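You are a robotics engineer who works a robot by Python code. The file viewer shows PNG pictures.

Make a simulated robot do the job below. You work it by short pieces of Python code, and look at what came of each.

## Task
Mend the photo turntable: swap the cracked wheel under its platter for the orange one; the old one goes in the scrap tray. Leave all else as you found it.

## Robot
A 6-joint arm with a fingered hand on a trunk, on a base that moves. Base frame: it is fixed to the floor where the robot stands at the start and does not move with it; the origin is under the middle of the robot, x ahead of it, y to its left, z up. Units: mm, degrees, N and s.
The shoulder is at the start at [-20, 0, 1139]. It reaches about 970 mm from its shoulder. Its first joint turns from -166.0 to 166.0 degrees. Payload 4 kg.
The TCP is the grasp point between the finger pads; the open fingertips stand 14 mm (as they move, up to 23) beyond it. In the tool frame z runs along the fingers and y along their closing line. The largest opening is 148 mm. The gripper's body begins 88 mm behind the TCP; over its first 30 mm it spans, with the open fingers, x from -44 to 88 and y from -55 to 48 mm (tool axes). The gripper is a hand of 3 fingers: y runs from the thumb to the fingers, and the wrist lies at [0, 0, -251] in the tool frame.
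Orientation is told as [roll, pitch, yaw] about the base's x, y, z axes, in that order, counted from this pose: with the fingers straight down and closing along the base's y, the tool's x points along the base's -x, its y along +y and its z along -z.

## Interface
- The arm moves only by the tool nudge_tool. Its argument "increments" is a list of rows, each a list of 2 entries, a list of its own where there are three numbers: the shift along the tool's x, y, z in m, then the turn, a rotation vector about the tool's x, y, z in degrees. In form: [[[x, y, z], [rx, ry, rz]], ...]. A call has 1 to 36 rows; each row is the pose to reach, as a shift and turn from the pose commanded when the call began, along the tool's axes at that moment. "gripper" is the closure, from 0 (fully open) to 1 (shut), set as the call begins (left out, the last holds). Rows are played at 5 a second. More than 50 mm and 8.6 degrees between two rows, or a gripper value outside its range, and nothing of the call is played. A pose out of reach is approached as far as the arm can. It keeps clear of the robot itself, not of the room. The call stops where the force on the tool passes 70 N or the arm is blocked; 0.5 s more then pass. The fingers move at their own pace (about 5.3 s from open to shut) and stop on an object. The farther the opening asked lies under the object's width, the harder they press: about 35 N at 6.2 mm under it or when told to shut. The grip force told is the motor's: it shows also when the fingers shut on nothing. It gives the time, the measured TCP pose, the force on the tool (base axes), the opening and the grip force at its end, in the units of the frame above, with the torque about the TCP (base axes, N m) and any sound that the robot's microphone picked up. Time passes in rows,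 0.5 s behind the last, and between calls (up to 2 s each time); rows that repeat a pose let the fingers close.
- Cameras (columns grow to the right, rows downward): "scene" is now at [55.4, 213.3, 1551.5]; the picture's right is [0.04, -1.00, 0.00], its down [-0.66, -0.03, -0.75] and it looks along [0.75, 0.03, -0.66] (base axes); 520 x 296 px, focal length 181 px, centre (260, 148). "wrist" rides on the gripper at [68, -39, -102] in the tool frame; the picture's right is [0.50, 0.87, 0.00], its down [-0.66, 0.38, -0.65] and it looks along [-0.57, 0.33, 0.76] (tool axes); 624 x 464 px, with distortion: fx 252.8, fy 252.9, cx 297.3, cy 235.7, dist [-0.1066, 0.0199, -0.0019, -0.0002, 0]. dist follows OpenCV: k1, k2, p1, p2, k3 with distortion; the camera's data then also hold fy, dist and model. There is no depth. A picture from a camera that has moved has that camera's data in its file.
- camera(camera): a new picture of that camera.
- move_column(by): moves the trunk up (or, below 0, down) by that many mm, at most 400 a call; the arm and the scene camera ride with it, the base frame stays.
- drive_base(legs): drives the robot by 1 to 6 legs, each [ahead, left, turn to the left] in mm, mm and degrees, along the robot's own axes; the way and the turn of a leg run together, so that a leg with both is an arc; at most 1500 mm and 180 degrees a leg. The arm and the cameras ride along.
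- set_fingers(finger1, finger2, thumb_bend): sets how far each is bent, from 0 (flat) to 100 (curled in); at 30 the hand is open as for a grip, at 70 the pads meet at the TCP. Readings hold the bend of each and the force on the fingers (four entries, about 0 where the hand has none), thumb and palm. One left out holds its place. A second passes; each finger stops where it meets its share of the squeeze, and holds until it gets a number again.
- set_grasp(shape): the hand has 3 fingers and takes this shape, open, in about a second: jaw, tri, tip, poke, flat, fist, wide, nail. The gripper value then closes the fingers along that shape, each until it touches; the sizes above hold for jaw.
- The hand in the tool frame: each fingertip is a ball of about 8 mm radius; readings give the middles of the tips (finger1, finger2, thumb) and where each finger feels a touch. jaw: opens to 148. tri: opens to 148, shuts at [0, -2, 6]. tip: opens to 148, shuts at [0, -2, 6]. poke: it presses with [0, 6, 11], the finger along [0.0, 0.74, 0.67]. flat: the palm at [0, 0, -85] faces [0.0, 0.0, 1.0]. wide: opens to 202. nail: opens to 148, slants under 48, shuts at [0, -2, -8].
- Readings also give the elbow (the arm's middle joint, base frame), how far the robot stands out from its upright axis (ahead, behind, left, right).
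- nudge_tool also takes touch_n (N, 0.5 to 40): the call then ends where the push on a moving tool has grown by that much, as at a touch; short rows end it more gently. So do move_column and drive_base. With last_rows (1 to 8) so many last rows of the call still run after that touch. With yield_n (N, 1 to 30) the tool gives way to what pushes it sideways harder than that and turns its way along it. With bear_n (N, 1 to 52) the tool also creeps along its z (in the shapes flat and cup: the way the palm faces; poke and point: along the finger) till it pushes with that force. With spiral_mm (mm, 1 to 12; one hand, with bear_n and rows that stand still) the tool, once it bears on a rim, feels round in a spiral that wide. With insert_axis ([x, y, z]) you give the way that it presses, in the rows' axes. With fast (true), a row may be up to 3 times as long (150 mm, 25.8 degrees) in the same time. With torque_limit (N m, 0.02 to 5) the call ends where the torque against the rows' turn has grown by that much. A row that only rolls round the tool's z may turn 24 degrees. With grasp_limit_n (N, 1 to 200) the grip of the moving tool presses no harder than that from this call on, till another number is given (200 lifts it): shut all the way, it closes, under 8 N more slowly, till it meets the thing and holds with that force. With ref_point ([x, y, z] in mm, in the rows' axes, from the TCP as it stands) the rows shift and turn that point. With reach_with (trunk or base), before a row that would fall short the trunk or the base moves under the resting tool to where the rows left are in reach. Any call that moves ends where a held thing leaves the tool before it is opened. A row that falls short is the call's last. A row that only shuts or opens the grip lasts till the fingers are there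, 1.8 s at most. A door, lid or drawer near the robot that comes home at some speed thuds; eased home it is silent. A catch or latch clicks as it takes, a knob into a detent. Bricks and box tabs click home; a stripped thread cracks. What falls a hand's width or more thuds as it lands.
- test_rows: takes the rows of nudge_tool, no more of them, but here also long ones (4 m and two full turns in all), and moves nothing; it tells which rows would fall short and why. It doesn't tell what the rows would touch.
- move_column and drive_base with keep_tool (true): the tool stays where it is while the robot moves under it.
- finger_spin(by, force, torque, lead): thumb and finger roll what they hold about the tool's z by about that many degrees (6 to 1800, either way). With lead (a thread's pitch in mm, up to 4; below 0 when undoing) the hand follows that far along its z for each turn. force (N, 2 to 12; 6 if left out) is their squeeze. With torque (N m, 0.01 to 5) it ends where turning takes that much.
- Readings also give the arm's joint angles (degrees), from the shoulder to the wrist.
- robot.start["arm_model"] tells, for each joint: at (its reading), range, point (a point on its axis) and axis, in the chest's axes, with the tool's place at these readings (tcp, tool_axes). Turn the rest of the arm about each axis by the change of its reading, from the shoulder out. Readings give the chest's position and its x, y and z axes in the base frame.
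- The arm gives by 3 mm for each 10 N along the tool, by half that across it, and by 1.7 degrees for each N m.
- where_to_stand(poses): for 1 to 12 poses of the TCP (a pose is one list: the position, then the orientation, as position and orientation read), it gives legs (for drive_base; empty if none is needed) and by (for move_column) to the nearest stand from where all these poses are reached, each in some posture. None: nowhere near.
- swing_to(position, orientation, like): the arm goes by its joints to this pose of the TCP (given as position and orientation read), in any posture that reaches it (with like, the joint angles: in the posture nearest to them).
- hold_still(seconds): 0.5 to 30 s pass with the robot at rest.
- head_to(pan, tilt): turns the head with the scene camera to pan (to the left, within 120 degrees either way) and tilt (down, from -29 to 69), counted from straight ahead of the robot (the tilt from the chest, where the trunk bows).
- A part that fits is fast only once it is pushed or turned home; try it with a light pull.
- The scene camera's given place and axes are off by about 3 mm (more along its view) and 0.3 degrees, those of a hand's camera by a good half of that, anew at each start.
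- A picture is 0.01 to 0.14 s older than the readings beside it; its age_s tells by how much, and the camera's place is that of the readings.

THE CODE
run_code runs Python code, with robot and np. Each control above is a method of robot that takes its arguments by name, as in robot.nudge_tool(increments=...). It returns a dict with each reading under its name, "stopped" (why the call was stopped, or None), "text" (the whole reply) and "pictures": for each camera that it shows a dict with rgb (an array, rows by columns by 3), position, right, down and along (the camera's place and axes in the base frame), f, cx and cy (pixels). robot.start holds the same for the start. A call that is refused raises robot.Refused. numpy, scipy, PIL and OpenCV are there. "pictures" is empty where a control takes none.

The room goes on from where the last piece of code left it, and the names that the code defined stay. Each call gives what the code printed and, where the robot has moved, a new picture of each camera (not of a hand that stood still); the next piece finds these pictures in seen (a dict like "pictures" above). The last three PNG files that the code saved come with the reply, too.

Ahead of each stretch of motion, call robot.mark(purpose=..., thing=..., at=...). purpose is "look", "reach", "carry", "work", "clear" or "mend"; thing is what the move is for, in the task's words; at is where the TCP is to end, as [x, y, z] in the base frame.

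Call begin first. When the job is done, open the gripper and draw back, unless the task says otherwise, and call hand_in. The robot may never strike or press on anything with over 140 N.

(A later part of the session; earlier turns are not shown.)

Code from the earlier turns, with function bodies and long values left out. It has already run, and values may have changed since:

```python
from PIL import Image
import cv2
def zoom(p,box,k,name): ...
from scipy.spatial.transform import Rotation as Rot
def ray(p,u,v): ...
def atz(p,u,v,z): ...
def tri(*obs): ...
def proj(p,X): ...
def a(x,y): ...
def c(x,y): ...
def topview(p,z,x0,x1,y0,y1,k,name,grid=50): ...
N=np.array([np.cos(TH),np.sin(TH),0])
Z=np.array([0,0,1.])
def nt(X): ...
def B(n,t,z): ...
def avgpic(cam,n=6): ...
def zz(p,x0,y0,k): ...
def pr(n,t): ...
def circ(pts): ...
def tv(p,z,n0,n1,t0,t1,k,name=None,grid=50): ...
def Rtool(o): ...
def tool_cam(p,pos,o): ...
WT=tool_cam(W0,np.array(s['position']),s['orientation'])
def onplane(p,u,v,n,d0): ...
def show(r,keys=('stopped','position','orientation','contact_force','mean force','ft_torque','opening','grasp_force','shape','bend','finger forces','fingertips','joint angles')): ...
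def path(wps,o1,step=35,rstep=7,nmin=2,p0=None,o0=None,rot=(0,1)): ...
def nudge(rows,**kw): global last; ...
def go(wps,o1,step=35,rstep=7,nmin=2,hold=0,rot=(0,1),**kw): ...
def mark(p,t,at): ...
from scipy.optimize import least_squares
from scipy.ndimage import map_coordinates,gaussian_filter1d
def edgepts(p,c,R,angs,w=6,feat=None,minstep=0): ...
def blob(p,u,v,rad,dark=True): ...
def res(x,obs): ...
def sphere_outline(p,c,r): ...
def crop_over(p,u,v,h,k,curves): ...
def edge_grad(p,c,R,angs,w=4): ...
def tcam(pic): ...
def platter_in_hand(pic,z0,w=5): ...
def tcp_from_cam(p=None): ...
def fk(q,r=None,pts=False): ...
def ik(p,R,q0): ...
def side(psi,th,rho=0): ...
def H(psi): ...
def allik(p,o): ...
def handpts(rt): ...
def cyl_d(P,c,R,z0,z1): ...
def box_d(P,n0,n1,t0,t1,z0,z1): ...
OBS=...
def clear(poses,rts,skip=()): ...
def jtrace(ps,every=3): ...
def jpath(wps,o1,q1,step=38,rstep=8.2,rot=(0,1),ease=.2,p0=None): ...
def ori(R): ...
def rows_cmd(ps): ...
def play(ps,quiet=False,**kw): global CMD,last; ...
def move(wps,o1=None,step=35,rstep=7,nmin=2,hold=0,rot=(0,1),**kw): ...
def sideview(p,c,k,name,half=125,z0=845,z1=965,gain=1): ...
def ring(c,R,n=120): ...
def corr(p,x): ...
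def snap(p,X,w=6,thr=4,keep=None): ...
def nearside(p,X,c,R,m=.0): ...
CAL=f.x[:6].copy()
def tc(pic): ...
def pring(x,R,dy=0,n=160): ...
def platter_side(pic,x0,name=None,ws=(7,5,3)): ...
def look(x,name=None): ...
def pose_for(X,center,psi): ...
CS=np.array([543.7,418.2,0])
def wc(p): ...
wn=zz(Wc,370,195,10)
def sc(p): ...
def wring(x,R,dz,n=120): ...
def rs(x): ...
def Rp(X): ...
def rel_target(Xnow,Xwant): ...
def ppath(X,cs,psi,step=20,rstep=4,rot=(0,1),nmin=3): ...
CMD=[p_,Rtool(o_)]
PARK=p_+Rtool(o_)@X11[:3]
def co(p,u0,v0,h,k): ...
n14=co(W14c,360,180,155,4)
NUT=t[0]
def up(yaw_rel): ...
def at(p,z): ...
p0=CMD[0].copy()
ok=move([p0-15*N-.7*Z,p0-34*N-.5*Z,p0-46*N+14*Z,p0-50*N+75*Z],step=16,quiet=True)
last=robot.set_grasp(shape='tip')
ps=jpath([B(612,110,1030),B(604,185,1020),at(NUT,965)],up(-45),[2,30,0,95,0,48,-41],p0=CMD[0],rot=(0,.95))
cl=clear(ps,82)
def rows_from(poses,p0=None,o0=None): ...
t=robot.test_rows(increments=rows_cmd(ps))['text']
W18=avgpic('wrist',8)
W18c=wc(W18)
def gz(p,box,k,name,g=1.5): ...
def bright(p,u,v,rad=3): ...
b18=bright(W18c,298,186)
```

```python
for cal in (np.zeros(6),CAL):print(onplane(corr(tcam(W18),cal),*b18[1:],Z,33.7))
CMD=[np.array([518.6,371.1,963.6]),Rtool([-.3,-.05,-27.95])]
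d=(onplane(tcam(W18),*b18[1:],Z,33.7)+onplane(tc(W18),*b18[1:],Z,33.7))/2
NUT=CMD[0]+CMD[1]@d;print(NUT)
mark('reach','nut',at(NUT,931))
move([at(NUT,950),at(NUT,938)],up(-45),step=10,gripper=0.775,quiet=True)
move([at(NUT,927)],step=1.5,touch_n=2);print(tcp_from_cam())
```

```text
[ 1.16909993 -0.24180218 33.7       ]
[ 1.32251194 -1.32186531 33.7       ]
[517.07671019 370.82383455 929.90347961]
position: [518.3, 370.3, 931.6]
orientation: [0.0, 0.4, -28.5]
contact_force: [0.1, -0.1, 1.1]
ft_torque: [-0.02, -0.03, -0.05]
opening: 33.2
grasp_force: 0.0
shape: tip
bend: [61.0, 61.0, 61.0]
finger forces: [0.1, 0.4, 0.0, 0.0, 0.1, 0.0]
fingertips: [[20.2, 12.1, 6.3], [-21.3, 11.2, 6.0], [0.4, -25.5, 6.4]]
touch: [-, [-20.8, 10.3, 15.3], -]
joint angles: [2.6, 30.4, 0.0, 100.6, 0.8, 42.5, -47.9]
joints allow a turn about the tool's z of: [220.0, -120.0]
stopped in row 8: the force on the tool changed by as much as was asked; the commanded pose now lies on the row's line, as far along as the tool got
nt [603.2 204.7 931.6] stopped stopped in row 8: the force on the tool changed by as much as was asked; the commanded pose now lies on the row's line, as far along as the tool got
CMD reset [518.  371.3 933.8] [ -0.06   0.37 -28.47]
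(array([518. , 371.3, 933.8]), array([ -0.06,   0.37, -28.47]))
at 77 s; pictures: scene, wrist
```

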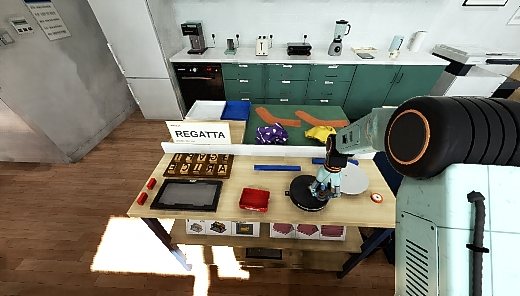

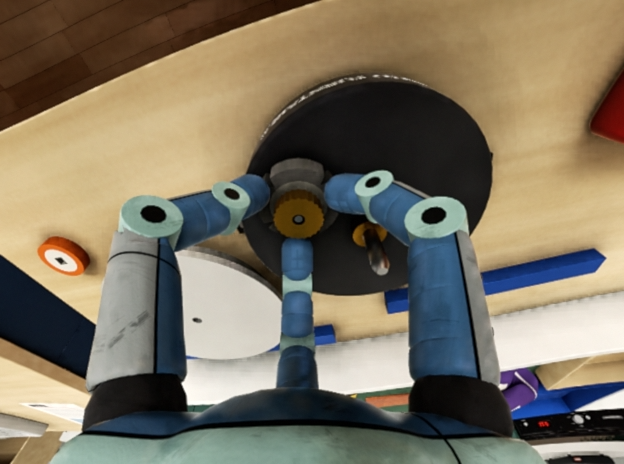

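```python
W19=avgpic('wrist',8);b19=bright(W19,298,219);print(b19[1:]);
for cal in (np.zeros(6),CAL):print(onplane(corr(tcam(W19),cal),*b19[1:],Z,3.3))
gz(W19,(240,150,400,285),8,'a.png')
mark('work','nut',at(NUT,934))
last=robot.finger_spin(by=-360,force=8,lead=-1.5);show(last)
W20=avgpic('wrist',8);gz(W20,(240,150,400,285),8,'b.png');print(tcp_from_cam())
```

```text
(np.float64(298.0248373743347), np.float64(218.64754583086932))
[-0.6577155   0.83594578  3.3       ]
[-0.59500527 -0.28035127  3.3       ]
position: [521.5, 371.5, 932.6]
orientation: [-0.2, -0.3, -89.4]
contact_force: [-0.8, -0.1, -0.3]
mean force: [0.09, 0.19, 0.39]
ft_torque: [-0.01, 0.0, -0.03]
opening: 27.7
grasp_force: 0.0
shape: tip
bend: [65.0, 65.0, 62.0]
finger forces: [0.1, 0.0, 0.1, 0.0, 0.3, 0.1]
fingertips: [[14.5, 10.9, 5.1], [-14.6, 10.0, 5.5], [0.1, -23.9, 6.1]]
joint angles: [2.5, 30.8, 0.0, 99.7, 0.1, 43.0, 13.8]
fingers rolled: -360.0
strokes: 8
nt [606.6 204.9 932.6] stopped None
(array([521.6, 369.7, 933.1]), array([ -0.3 ,  -0.3 , -89.47]))
at 131 s; pictures: scene, wrist, a.png, b.png
```

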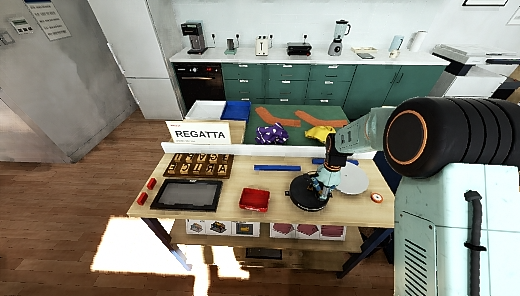

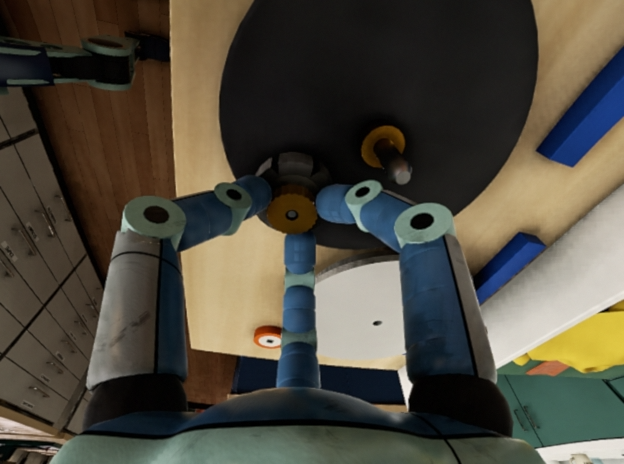

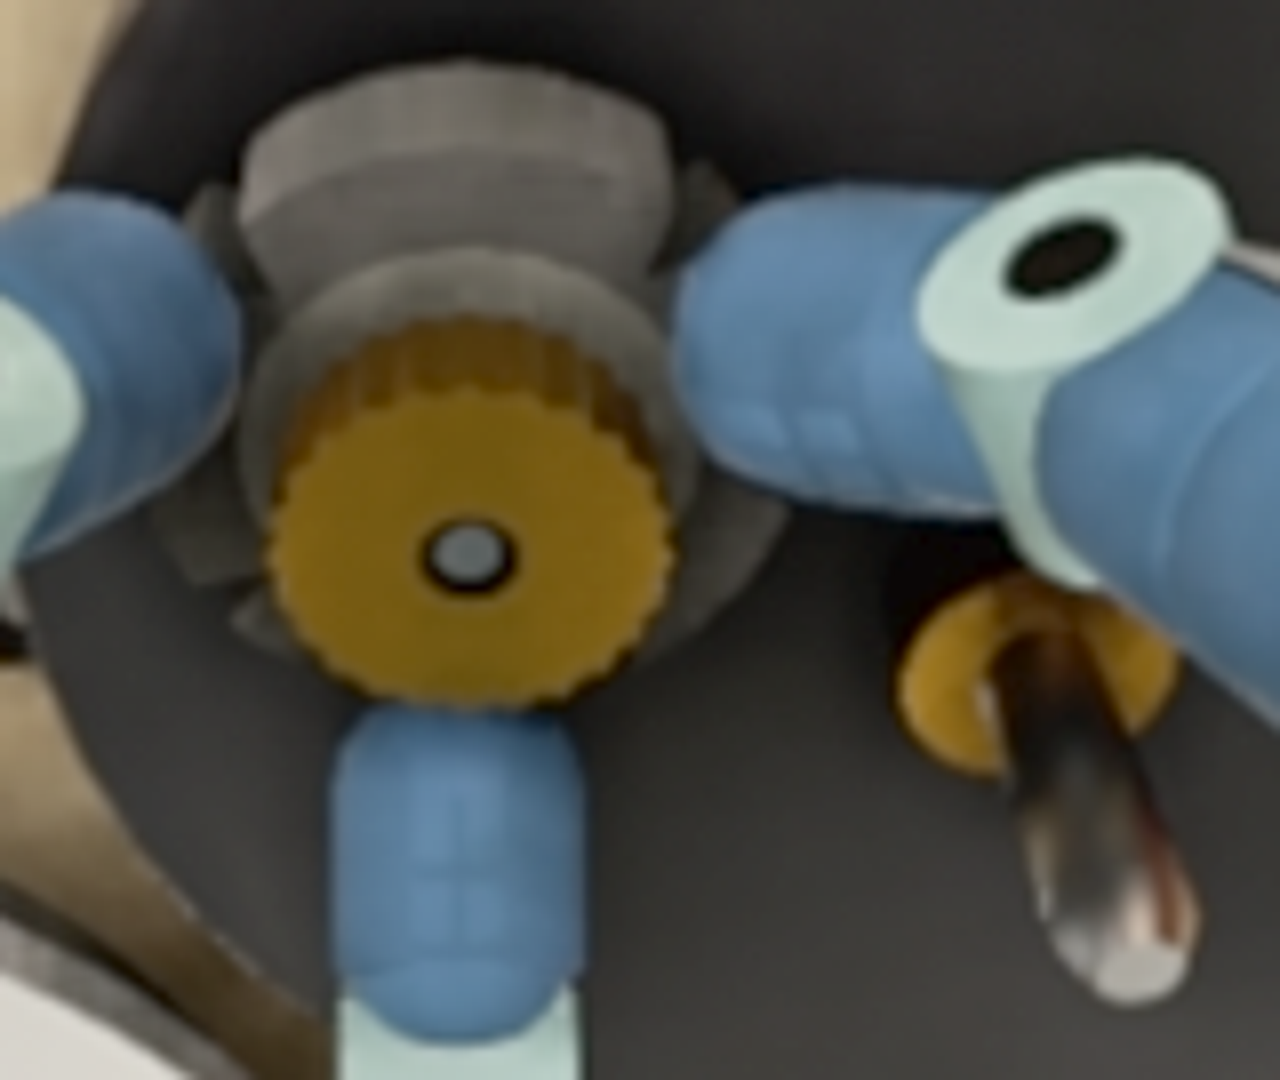

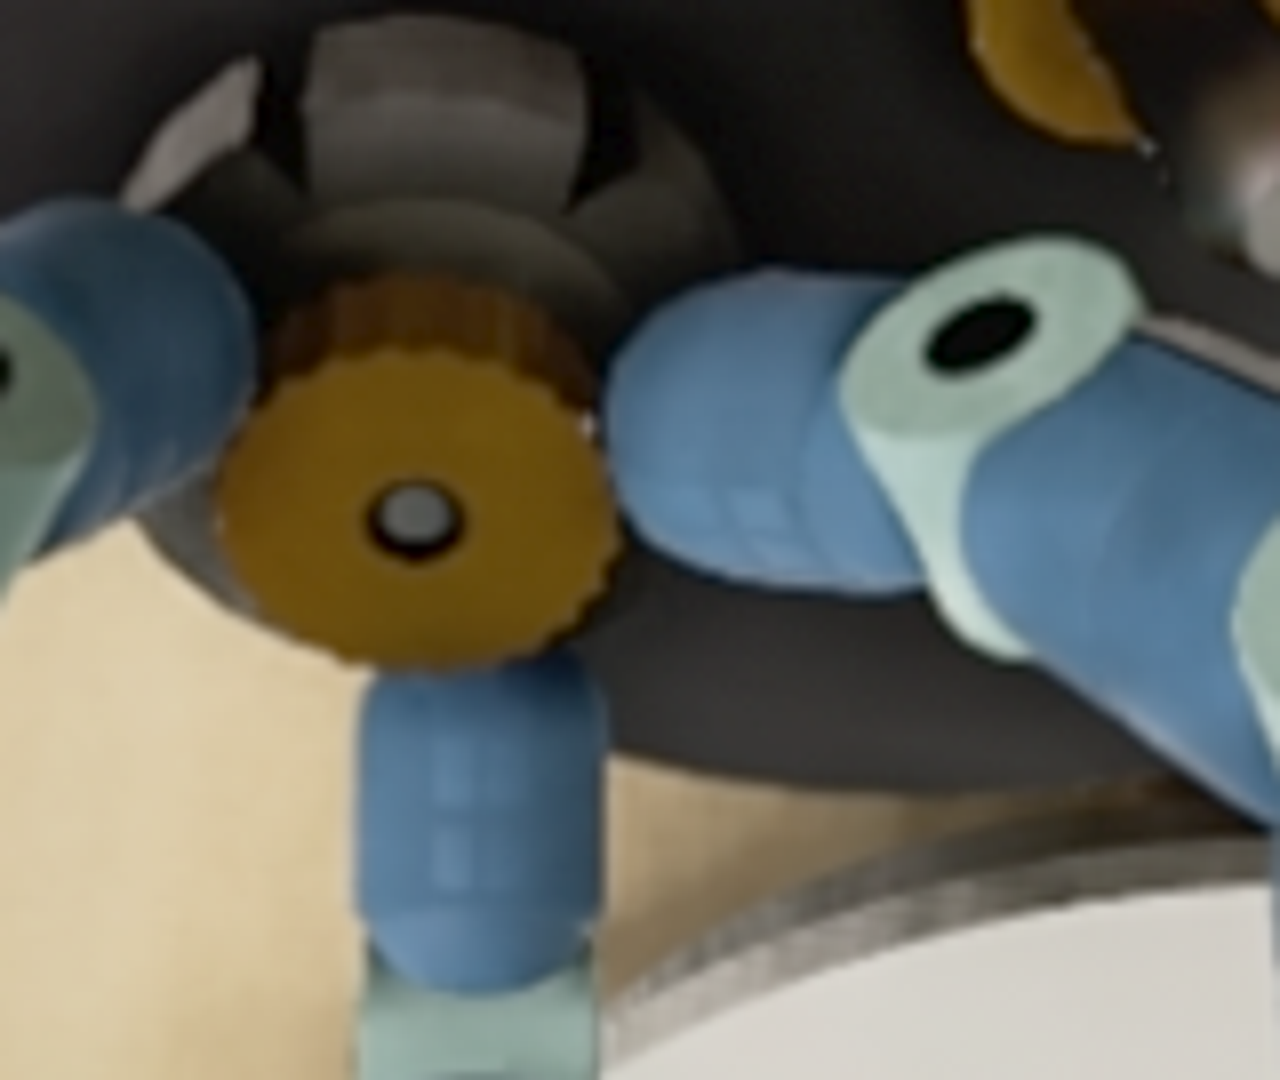

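```python
print(last['text'])
print([onplane(WT,u,v,np.array([1.,0,0]),9).round(1) for u,v in [(153,214),(232,194),(594-434,215),(594-373,182),(143,212),(223,191),(594-383,178)]])
W19c=wc(W19);W20c=wc(W20)
sp=[(W18c,255+1038/9-.5,125+980/9-.5),(W19c,240+1137/8-.5,150+973/8-.5),bright(W20c,403,178,5)]
pr('spindle top',tri(*sp));print([atz(*q,941.8).round(1) for q in sp])
def fitcirc(p,c,R,w=3,thr=2,keep=None,fixR=False,n=90,chan=None):
    x=np.array([c[0],c[1],R]);F=p['rgb'].astype(float)@(chan or [.3,.59,.11])
    for ww in (w,2):
        X=ring([x[0],x[1],c[2]],x[2],n);uv=proj(p,X);tg=np.roll(uv,-1,0)-np.roll(uv,1,0);nr=np.c_[tg[:,1],-tg[:,0]];nr/=np.linalg.norm(nr,axis=1)[:,None];ss=np.arange(-ww,ww+.01,.1);e=[]
        for i in range(n):
            if keep is not None and not keep(uv[i]):continue
            L=uv[i]+ss[:,None]*nr[i];d=np.abs(gaussian_filter1d(map_coordinates(F,[L[:,1],L[:,0]],order=1),6,order=1))*10;j=d.argmax()
            if d[j]>thr and 3<j<len(ss)-4:e.append((i,*L[j],*nr[i]))
        e=np.array(e)
        f=least_squares(lambda y:np.r_[((proj(p,ring([y[0],y[1],c[2]],y[2],n)[e[:,0].astype(int)])-e[:,1:3])*e[:,3:5]).sum(1),np.full(200,(y[2]-R)*5 if fixR else 0)],x,loss='soft_l1',f_scale=.3);x=f.x
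    return x.round(2)
ims=[[tv(p,z,577,627,180,230,10,None,10) for p in(W18c,W19c,W20c)] for z in (929.7,918.7)]
im=np.vstack([np.hstack(r_) for r_ in ims]);Image.fromarray((255*(im/255.)**(1/1.8)).astype(np.uint8)).save('a.png')
```

```text
clock: 130.6
position: [521.5, 371.5, 932.6]
orientation: [-0.2, -0.3, -89.4]
contact_force: [-0.8, -0.1, -0.3]
mean force: [0.09, 0.19, 0.39]
ft_torque: [-0.01, 0.0, -0.03]
opening: 27.7
grasp_force: 0.0
shape: tip
bend: [65.0, 65.0, 62.0]
finger forces: [0.1, 0.0, 0.1, 0.0, 0.3, 0.1]
fingertips: [[14.5, 10.9, 5.1], [-14.6, 10.0, 5.5], [0.1, -23.9, 6.1]]
joint angles: [2.5, 30.8, 0.0, 99.7, 0.1, 43.0, 13.8]
elbow: [267.4, 308.4, 1415.6]
trunk travel left (down, up): [-287.0, 30.0]
robot x, y, heading: [36.1, 245.5, 16.8]
stands out: [551.0, 268.0, 331.0, 260.0]
chest position: [-11.0, 233.6, 1142.5]
chest axes: [[0.9504, 0.2878, -0.118], [-0.2898, 0.9571, 0.0], [0.1129, 0.0342, 0.993]]
head pan, tilt: [2.3, 41.3]
fingers rolled: -360.0
strokes: 8
[array([  9. , -55.3, -42.5]), array([  9. , -35.4, -15.4]), array([  9. , -53.5, -41.8]), array([  9. , -41.2, -10.7]), array([  9. , -58. , -43.3]), array([  9. , -39.1, -16.1]), array([  9. , -45.4, -11.1])]
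spindle top [543.1 417.7 943.2] [640.6 242.9 943.2] [1.1, 1.1, 0.9]
[array([544. , 417.1, 941.8]), array([546.1, 419.5, 941.8]), array([543.2, 418. , 941.8])]
at 131 s; pictures: a.png
```

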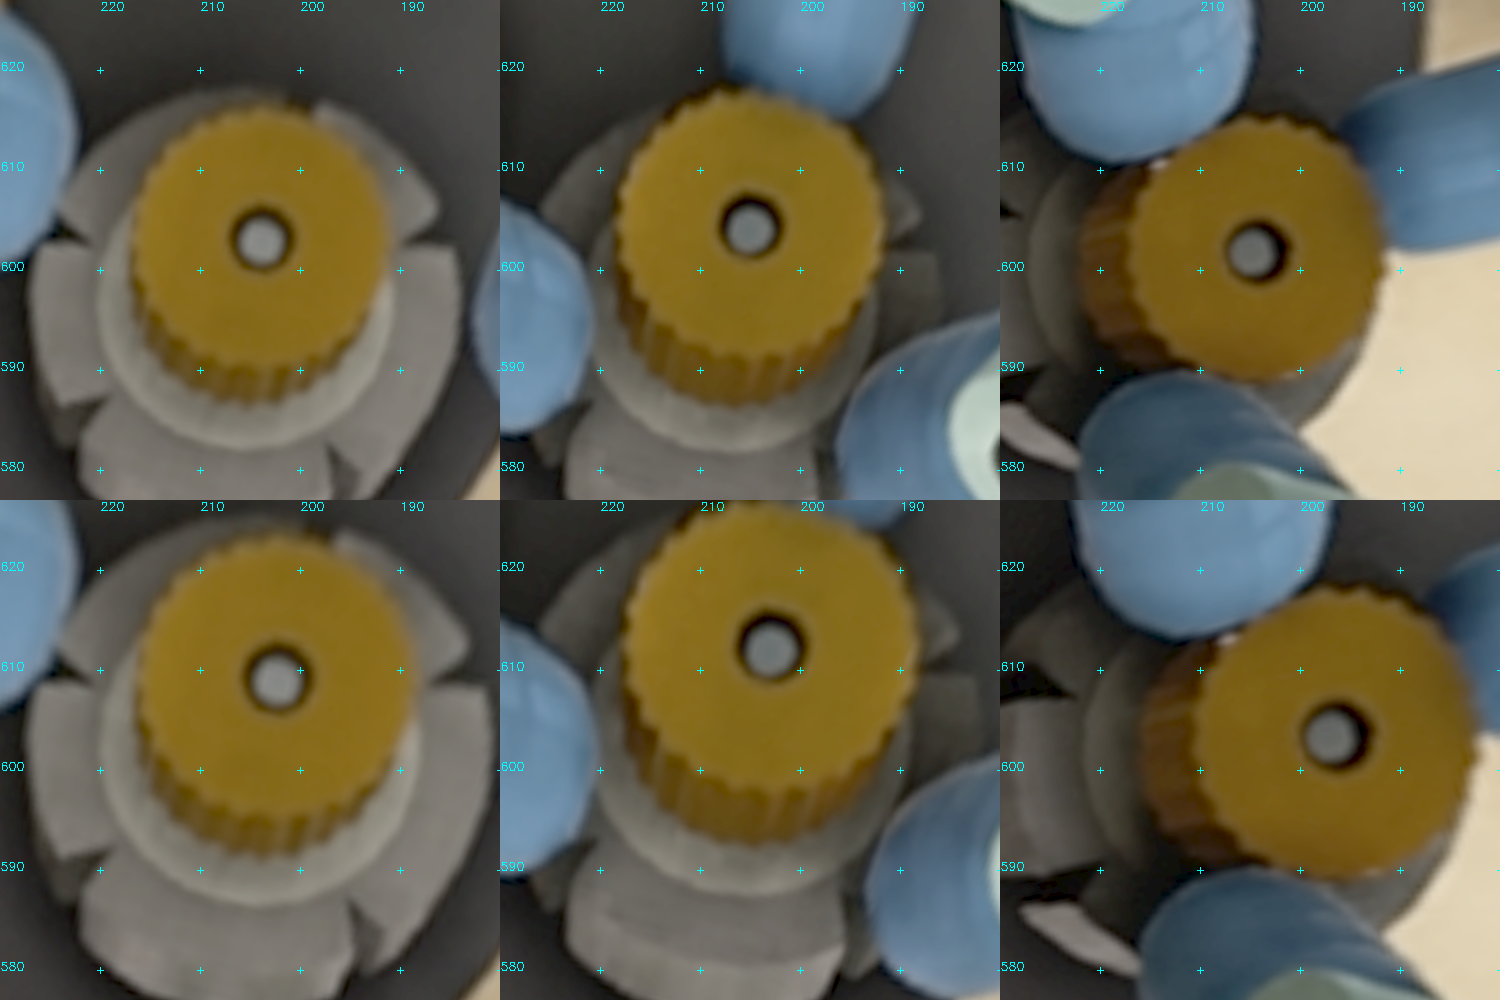

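```python
CAL2=CAL*.5
def intool(pic,u,v,z):return onplane(corr(tcam(pic),CAL2),u,v,Z,z)
def nutpix(pic,u=298,v=218,rad=14):
    g=pic['rgb'].astype(float);y=cv2.GaussianBlur((g[...,0]-g[...,2])/(g[...,0]+g[...,2]+20),(0,0),1)
    k=np.zeros((25,25));yy,xx=np.mgrid[-12:13,-12:13];rr=np.hypot(xx,yy*1.2);k[rr<5]=-1/(rr<5).sum();m=(rr>8)&(rr<12);k[m]=1/m.sum()
    r_=cv2.filter2D(y,-1,k);sub=r_[v-rad:v+rad+1,u-rad:u+rad+1];j=np.unravel_index(sub.argmax(),sub.shape);u,v=u-rad+j[1],v-rad+j[0]
    w=np.clip(r_[v-4:v+5,u-4:u+5]-.6*sub.max(),0,None);yy,xx=np.mgrid[-4:5,-4:5];return u+(w*xx).sum()/w.sum(),v+(w*yy).sum()/w.sum()
print(nutpix(W19),nutpix(W20));d=intool(W20,*nutpix(W20),3.0);print(d)
CMD=[np.array([521.3,370.6,932.9]),Rtool([-.25,-.3,-89.45])]
AX=at(CMD[0]+CMD[1]@d,0);print(AX)
J7=13.8
def Rj(j):return Rtool([0,0,-89.45-(j-13.8)])
def spin_poses(j0,j1,z0,z1,hop=0,rstep=23):
    n=int(np.ceil(abs(j1-j0)/rstep));return [(at(AX,z0+(z1-z0)*i/n),Rj(j0+(j1-j0)*i/n)) for i in range(1,n+1)]
mark('work','nut',at(AX,933))
play([(at(AX,935),Rj(J7)),(at(AX,940),Rj(J7))],gripper=0.785,quiet=True)
def roll(deg,dz=0,pre=(),post=(),rstep=23.5,quiet=True,**kw):
    # pre/post: heights (mm up, from the call's start) for rows before/after the roll
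    global last,CMD,J7
    n=int(np.ceil(abs(deg)/rstep));z0=pre[-1] if len(pre) else 0
    rows=[[[0,0,-z/1000],[0,0,0]] for z in pre]+[[[0,0,-(z0+dz*i/n)/1000],[0,0,deg*i/n]] for i in range(1,n+1)]+[[[0,0,-z/1000],[0,0,deg]] for z in post]
    jb=last['joint angles'][6];last=robot.nudge_tool(increments=rows,**kw)
    zt=-rows[-1][0][2]*1000
    if last['stopped']:
        got=last['joint angles'][6]-jb;zt=z0+dz*got/deg if deg else 0;deg=got
    CMD=[CMD[0]+zt*Z,CMD[1]@Rot.from_euler('z',deg,degrees=True).as_matrix()];J7+=deg
    if not quiet or last['stopped']:show(last)
    return not last['stopped']
roll(162-J7,post=(-4,-7))
W21=avgpic('wrist',4);print(nutpix(W21),intool(W21,*nutpix(W21),3.0),tcp_from_cam(W21),last['position'],last['finger forces'])
```

```text
(np.float64(298.270147514907), np.float64(219.22980329766776)) (np.float64(291.52424609878557), np.float64(214.69428345580383))
[ 0.09657994 -4.01479627  3.        ]
[517.27156042 370.6422949    0.        ]
(np.float64(295.2622033796353), np.float64(216.56879874984827)) [ 0.01740001 -1.75253977  3.        ] (array([517.2, 371.2, 935.4]), array([1.1000e-01, 8.0000e-02, 1.2241e+02])) [518.1, 370.7, 935.4] [1.0, 0.9, 0.0, 0.0, 0.0, 0.0]
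at 133 s; pictures: scene, wrist
```

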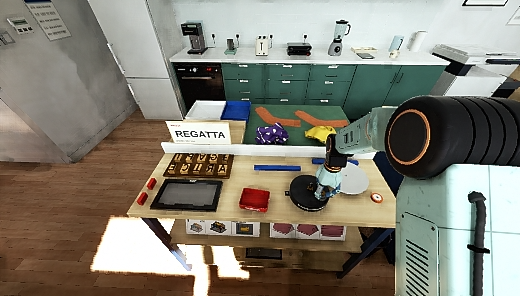

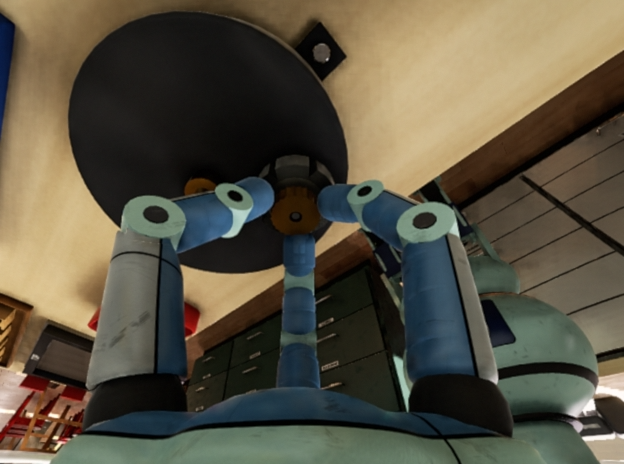

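```python
roll(0,post=(0,0),gripper=0.765,quiet=False)
W21=avgpic('wrist',4);print(nutpix(W21),intool(W21,*nutpix(W21),3.0),tcp_from_cam(W21))
roll(0,post=(0,),gripper=1.0,grasp_limit_n=15,quiet=False)
W22=avgpic('wrist',6);print(nutpix(W22),intool(W22,*nutpix(W22),3.0),tcp_from_cam(W22));gz(W22,(240,145,360,255),8,'a.png',1.8)
```

```text
position: [518.4, 370.8, 935.3]
orientation: [-0.1, 0.1, 122.5]
contact_force: [-0.3, -1.4, -0.6]
mean force: [-0.46, -0.54, 0.46]
ft_torque: [0.02, -0.01, -0.03]
opening: 31.3
grasp_force: 0.0
shape: tip
bend: [64.0, 64.0, 61.0]
finger forces: [0.8, 0.2, 0.0, 0.1, 0.1, 0.0]
fingertips: [[14.6, 11.9, 4.9], [-17.0, 11.1, 5.2], [-0.4, -22.8, 5.0]]
touch: [[10.3, 7.7, 4.1], -, -]
joint angles: [2.5, 30.2, 0.0, 100.7, 0.3, 42.3, 161.6]
joints allow a turn about the tool's z of: [10.0, -330.0]
nt [603.4 205.1 935.3] stopped None
(np.float64(295.50886590162776), np.float64(217.21218706169185)) [-0.27868987 -1.43593631  3.        ] (array([517.6, 371.2, 935.3]), array([6.0000e-02, 1.0000e-01, 1.2249e+02]))
position: [518.6, 370.5, 932.9]
orientation: [-0.1, 0.0, 122.5]
contact_force: [-0.1, 1.9, 0.0]
mean force: [-0.4, 0.6, 0.05]
ft_torque: [0.06, -0.01, 0.01]
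opening: 23.4
grasp_force: 10.3
shape: tip
bend: [65.0, 65.0, 63.0]
finger forces: [6.3, 8.9, 0.0, 0.1, 7.6, 0.0]
fingertips: [[16.3, 9.2, 4.9], [-15.0, 8.9, 5.8], [-0.6, -19.0, 4.4]]
touch: [[11.2, 6.1, 5.0], [-9.3, 5.5, 5.4], [0.7, -13.2, 4.9]]
joint angles: [2.4, 30.2, 0.0, 100.7, 0.4, 42.2, 161.6]
joints allow a turn about the tool's z of: [10.0, -330.0]
nt [603.6 204.8 932.9] stopped None
(np.float64(296.53777387515964), np.float64(217.15304070725293)) [ 0.02128941 -0.99233033  3.        ] (array([517.9, 370.9, 933.9]), array([-9.000e-02,  1.000e-02,  1.226e+02]))
at 136 s; pictures: scene, wrist, a.png
```

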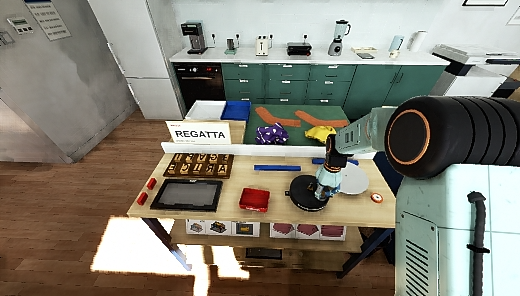

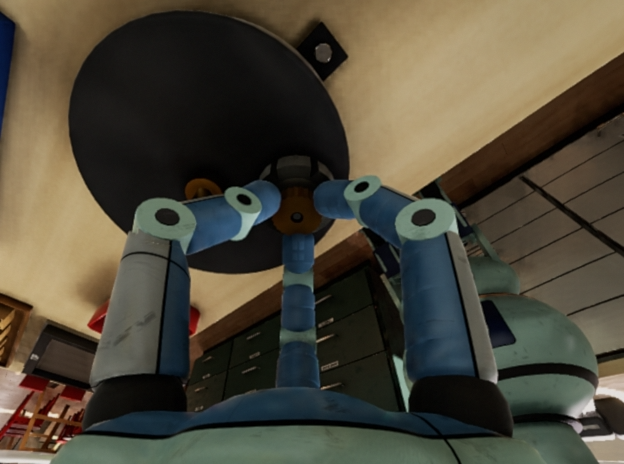

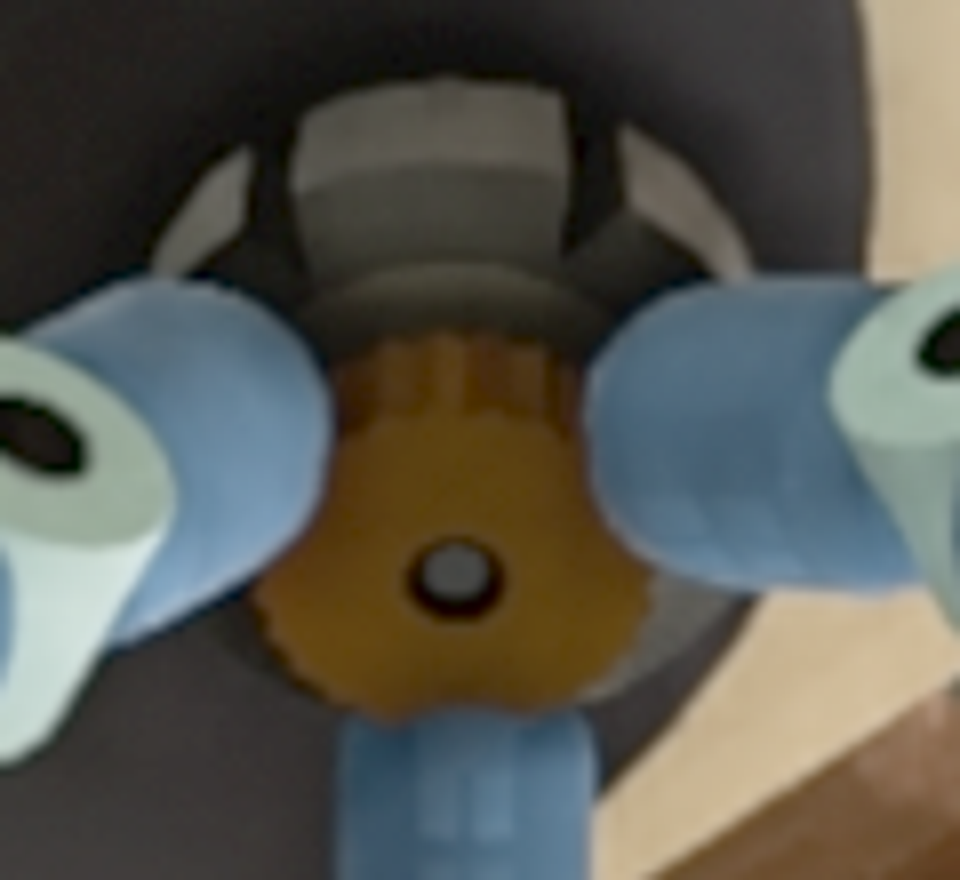

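```python
roll(-324,dz=.5,torque_limit=.6,quiet=False)
W23=avgpic('wrist',6);print(nutpix(W23),intool(W23,*nutpix(W23),3.0),tcp_from_cam(W23));gz(W23,(240,145,360,255),8,'a.png',1.8)
```

```text
position: [518.9, 370.9, 933.4]
orientation: [-0.1, -0.2, 86.5]
contact_force: [0.7, -0.1, 0.7]
ft_torque: [0.06, -0.01, 0.02]
opening: 23.1
grasp_force: 10.7
shape: tip
bend: [65.0, 65.0, 64.0]
finger forces: [12.6, 14.5, 0.0, 0.0, 12.9, 0.1]
fingertips: [[16.3, 9.2, 4.9], [-15.0, 8.9, 5.8], [0.4, -18.3, 5.9]]
touch: [[11.2, 6.9, 4.7], [-9.5, 6.0, 5.8], [-0.5, -13.6, 5.3]]
joint angles: [2.5, 30.2, 0.0, 100.8, 0.6, 42.2, -162.6]
joints allow a turn about the tool's z of: [330.0, -10.0]
nt [604.  205.1 933.4] stopped None
(np.float64(296.98252535880425), np.float64(217.33622189019638)) [ 0.03415191 -0.73324237  3.        ] (array([516.8, 371.9, 933.3]), array([-0.09, -0.1 , 86.53]))
at 139 s; pictures: scene, wrist, a.png
```

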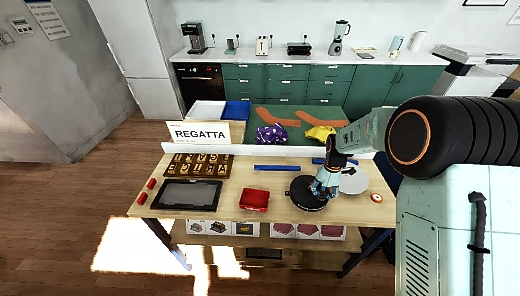

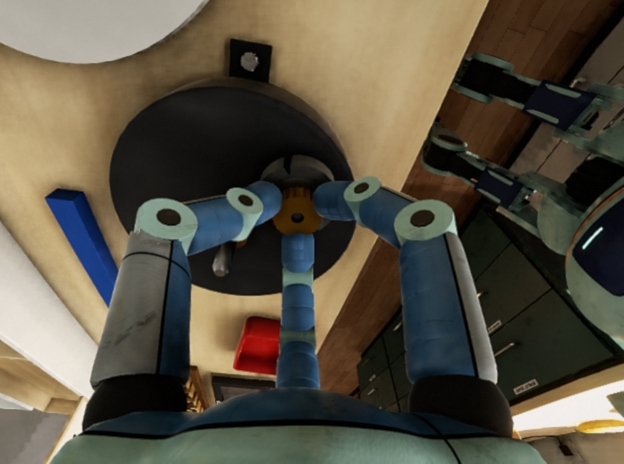

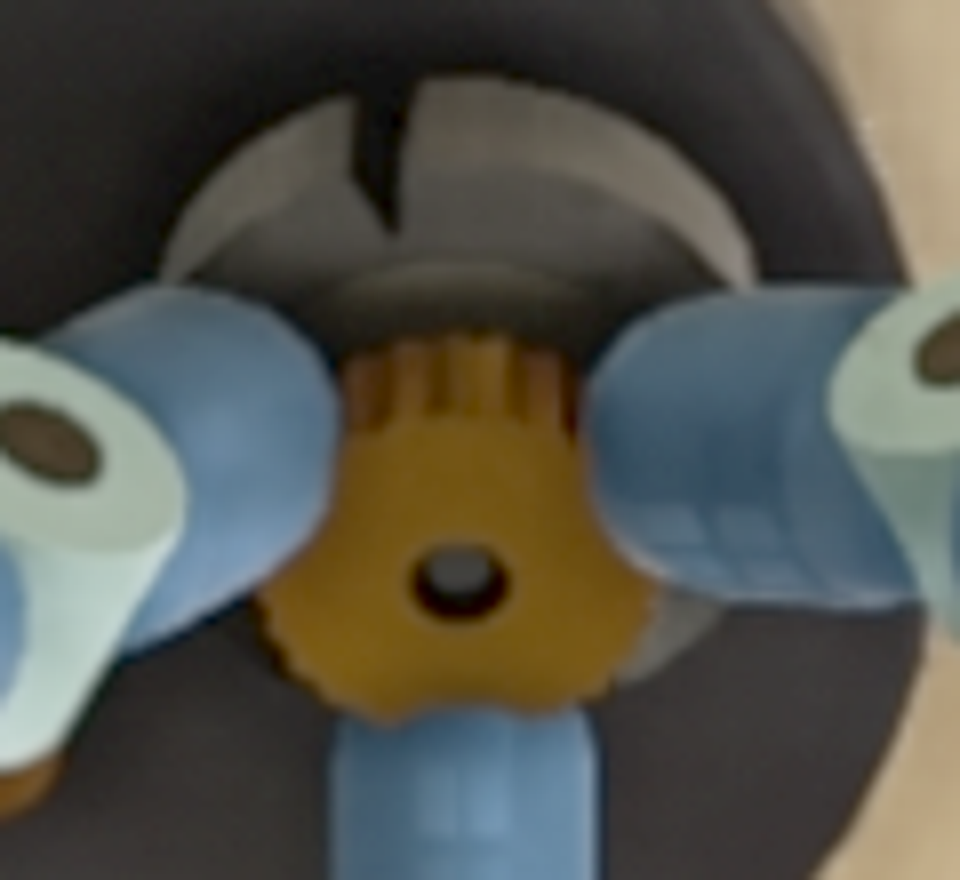

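```python
def wheel_v(pic):
    g=pic['rgb'].astype(float).mean(2)[138:161,296:304].mean(1);gi=np.interp(np.arange(0,22,.05),np.arange(23),g);d=gaussian_filter1d(gi,14,order=1);return 138+d.argmax()*.05
def gap(pic):
    u,v=nutpix(pic);return round(u,1),round(v,2),round(wheel_v(pic),2),round(v-wheel_v(pic),2)
print(gap(W23))
ZN=932.2+.7   # grip height for the nut as it stands now
turned=324
def undo_cycle():
    global ZN,turned
    z=CMD[0][2]
    if not roll(324,pre=(0,0,943.5-z if z<941 else 2),post=((943.5-z)/2+(ZN-z)/2,ZN-z),gripper=0.74):return
    roll(0,post=(0,),gripper=1.0,grasp_limit_n=15);print('grip',last['finger forces'],last.get('touch'))
    if not roll(-324,dz=.8,post=(2.8,2.8,2.8),torque_limit=.6):return
    ZN+=.75;turned+=324
    pic=avgpic('wrist',4);print(turned,last.get('mean force'),last['finger forces'],last['position'],gap(pic));return pic
pic=undo_cycle();gz(pic,(240,140,360,255),8,'a.png',1.8)
```

```text
(np.float64(297.0), np.float64(217.34), np.float64(154.5), np.float64(62.84))
grip [12.2, 13.1, 0.1, 0.0, 13.9, 0.0] [[11.6, 6.3, 5.8], [-10.8, 7.2, 6.0], [-0.3, -12.1, 5.8]]
648 [0.16, -0.03, -3.96] [13.4, 13.7, 0.1, 0.0, 14.3, 0.1] [519.4, 371.5, 934.8] (np.float64(297.5), np.float64(219.23), np.float64(155.45), np.float64(63.78))
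at 149 s; pictures: scene, wrist, a.png
```

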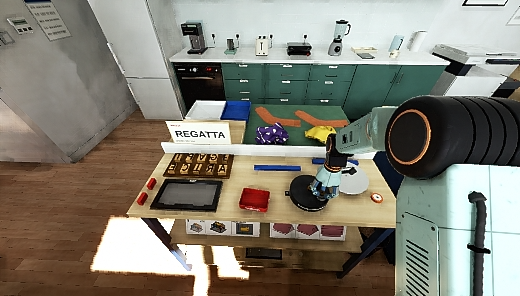

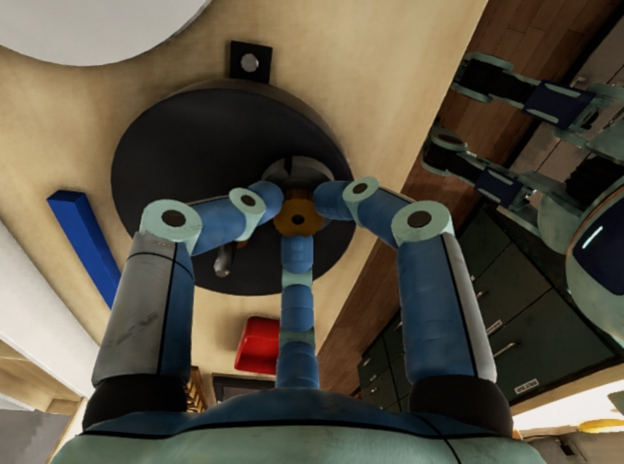

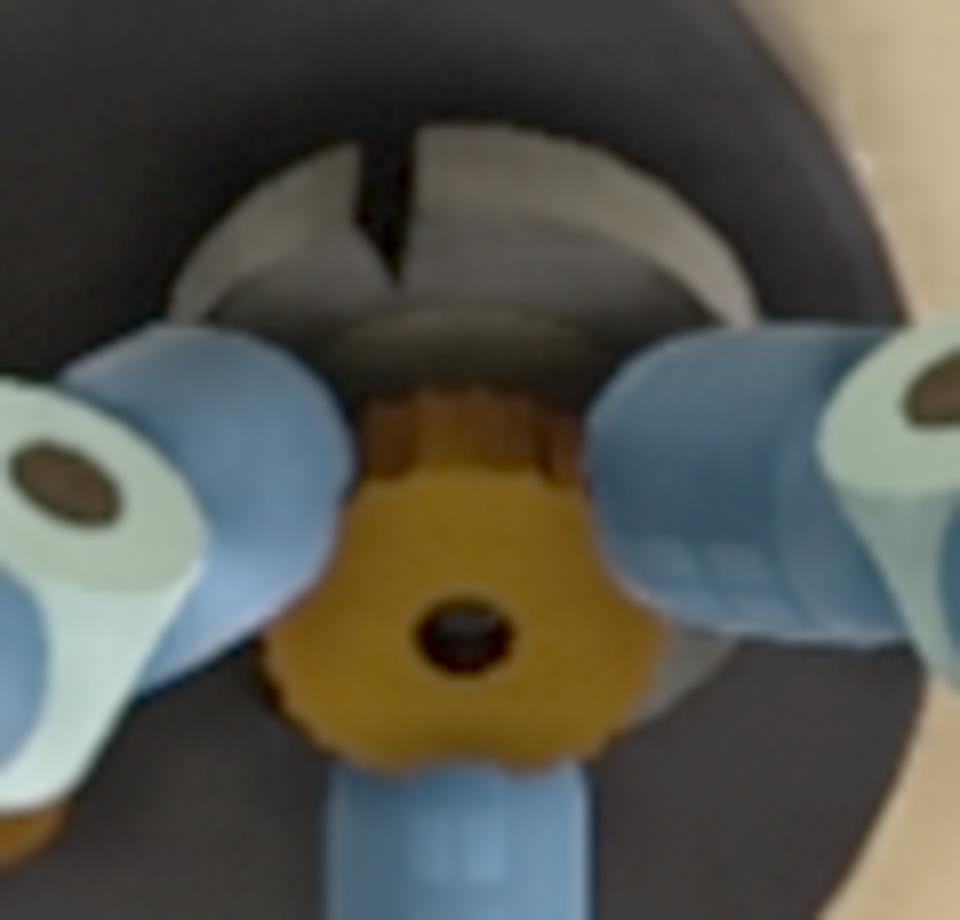

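```python
for i in range(4):
    pic=undo_cycle()
    if pic is None or last['mean force'][2]>-1.8:break
if pic:gz(pic,(240,140,360,255),8,'a.png',1.8)
```

```text
grip [9.7, 9.6, 0.1, 0.0, 11.6, 0.0] [[10.8, 6.3, 5.1], [-11.0, 6.7, 4.7], [-1.0, -12.8, 5.8]]
972 [-0.15, -0.06, -1.92] [13.4, 12.9, 0.1, 0.0, 13.9, 0.1] [519.0, 371.1, 934.2] (np.float64(297.1), np.float64(219.87), np.float64(155.5), np.float64(64.37))
grip [8.6, 8.3, 0.1, 0.1, 10.2, 0.0] [[11.3, 5.5, 5.7], [-11.2, 7.1, 4.4], [-0.5, -12.0, 5.8]]
1296 [1.66, 0.55, -0.26] [9.7, 8.7, 0.0, 0.0, 11.0, 0.1] [517.9, 370.1, 938.4] (np.float64(297.2), np.float64(219.3), np.float64(152.95), np.float64(66.35))
at 169 s; pictures: scene, wrist, a.png
```

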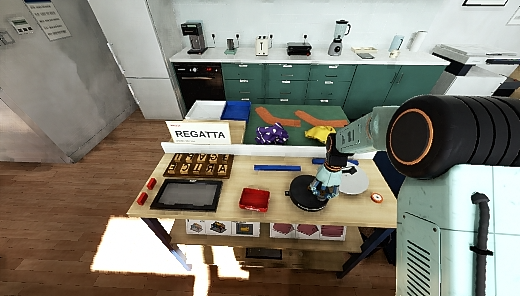

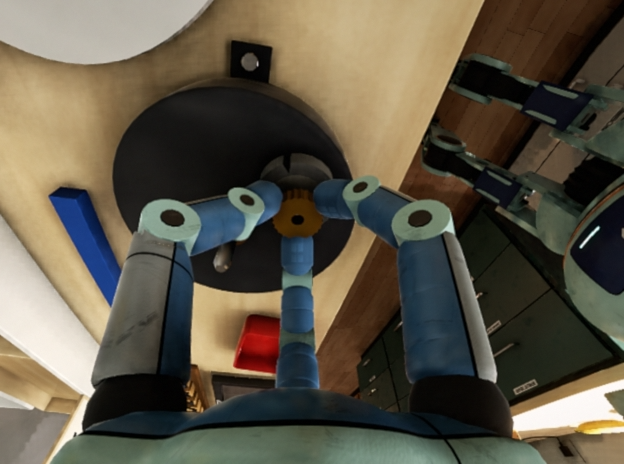

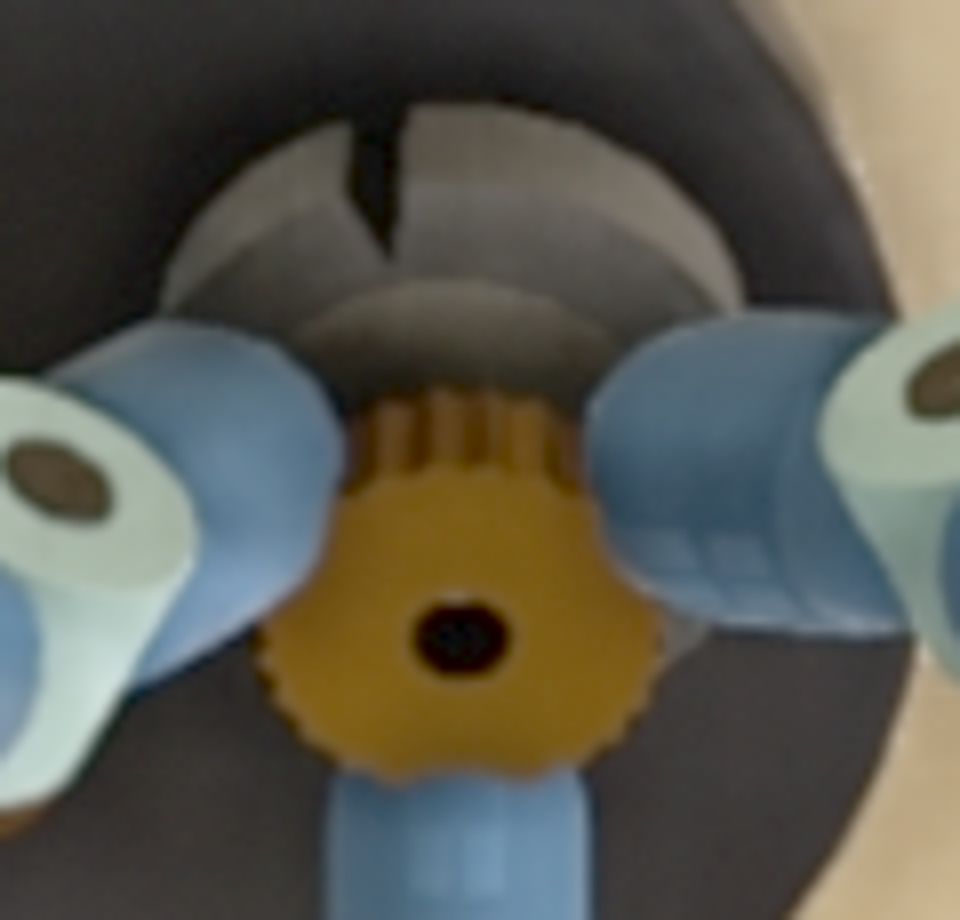

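```python
WREF=avgpic('wrist',6);CMDREF=[CMD[0].copy(),CMD[1].copy()];print(CMD[0])
mark('carry','nut',at(AX,953))
move([CMD[0]+15*Z],step=3,touch_n=4);W24=avgpic('wrist',6);print(nutpix(W24));gz(W24,(240,125,360,255),8,'a.png',1.8)
```

```text
[517.27156042 370.6422949  937.2       ]
position: [517.5, 370.7, 952.7]
orientation: [-0.2, 0.0, 86.5]
contact_force: [0.3, 0.2, 0.0]
ft_torque: [-0.01, -0.01, 0.0]
opening: 20.8
grasp_force: 10.4
shape: tip
bend: [65.0, 65.0, 65.0]
finger forces: [9.4, 8.7, 0.0, 0.0, 9.8, 0.0]
fingertips: [[15.3, 9.2, 6.0], [-16.3, 9.3, 4.5], [0.0, -18.3, 6.0]]
touch: [[12.4, 6.1, 6.0], [-11.3, 8.1, 4.9], [-0.5, -12.1, 5.8]]
joint angles: [2.5, 28.2, 0.0, 100.5, 0.3, 44.3, -162.3]
joints allow a turn about the tool's z of: [330.0, -10.0]
nt [602.6 205.3 952.7] stopped None
(np.float64(297.4015744471424), np.float64(219.44093182571592))
at 171 s; pictures: scene, wrist, a.png
```

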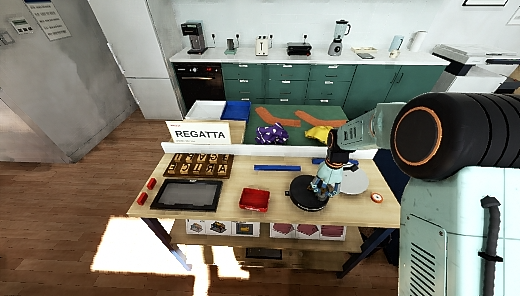

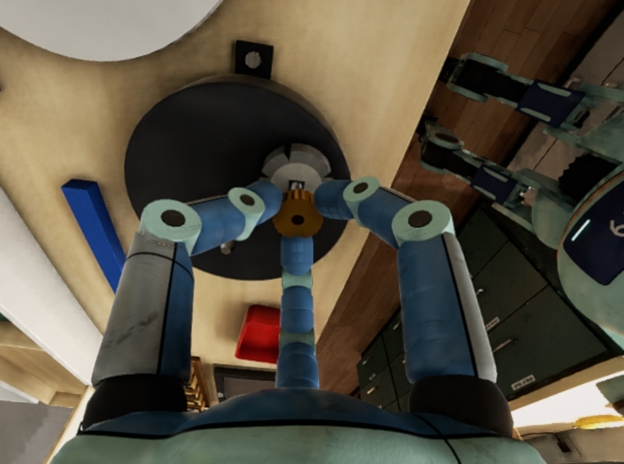

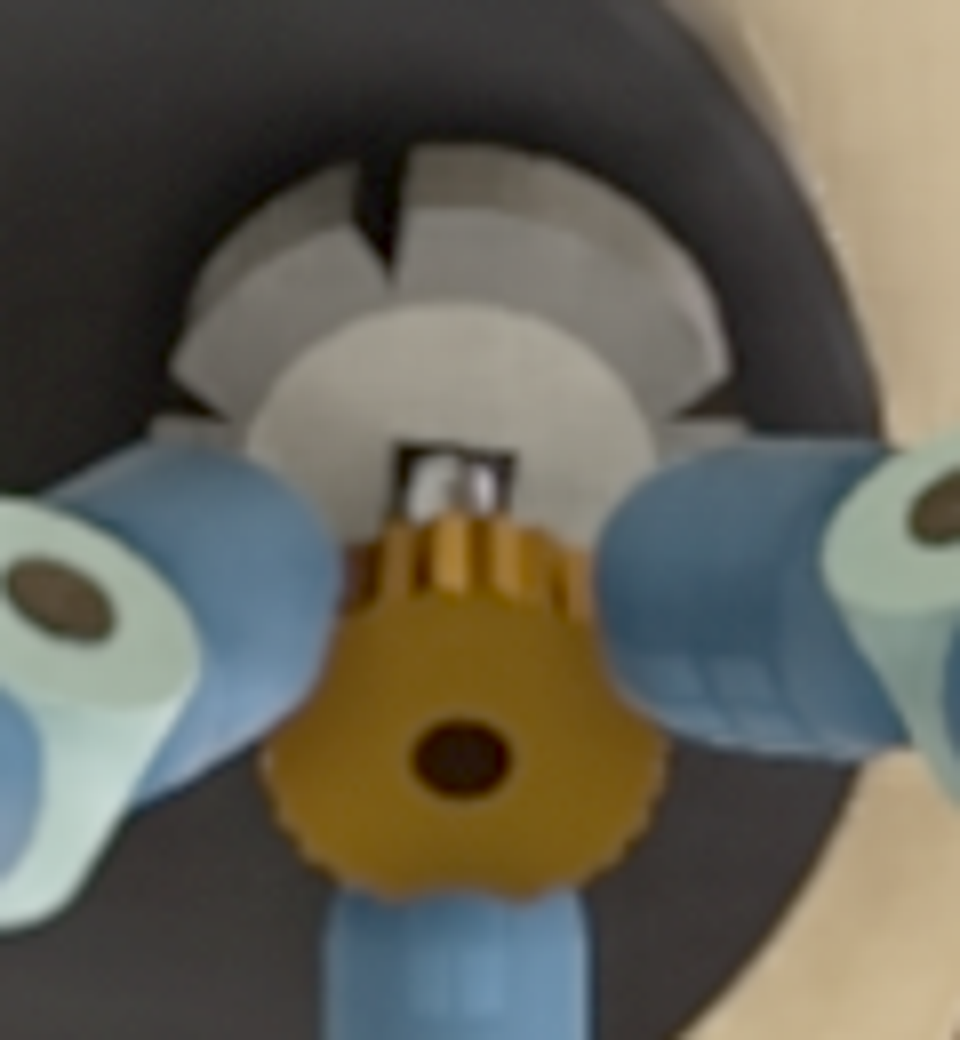

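```python
NP=B(578,100,0)
mark('carry','nut',at(NP,873))
move([at(AX*.7+NP*.3,962),at(NP,925),at(NP,883)],[0,0,62],step=25,quiet=True)
move([at(NP,866)],step=2,touch_n=2.5);W25=avgpic('wrist',6);print(nutpix(W25))
```

```text
position: [526.0, 262.4, 875.3]
orientation: [-0.1, 0.0, 62.0]
contact_force: [-0.2, -0.1, 0.2]
ft_torque: [-0.03, -0.04, 0.03]
opening: 21.2
grasp_force: 11.7
shape: tip
bend: [65.0, 65.0, 65.0]
finger forces: [10.7, 9.9, 0.1, 0.0, 12.8, 0.0]
fingertips: [[15.3, 9.2, 6.0], [-16.3, 9.3, 4.5], [1.1, -17.3, 6.2]]
touch: [[11.9, 5.6, 5.6], [-10.8, 7.1, 4.8], [-0.5, -13.0, 5.7]]
joint angles: [14.6, 35.9, 0.0, 103.0, 2.8, 34.4, -152.0]
joints allow a turn about the tool's z of: [320.0, -20.0]
stopped in row 8: the force on the tool changed by as much as was asked; the commanded pose now lies on the row's line, as far along as the tool got
nt [579.4  99.2 875.3] stopped stopped in row 8: the force on the tool changed by as much as was asked; the commanded pose now lies on the row's line, as far along as the tool got
CMD reset [525.8 264.2 874.2] [-1.5e-01  5.0e-02  6.2e+01]
(np.float64(298.0237999426905), np.float64(219.88878577740277))
at 176 s; pictures: scene, wrist
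```

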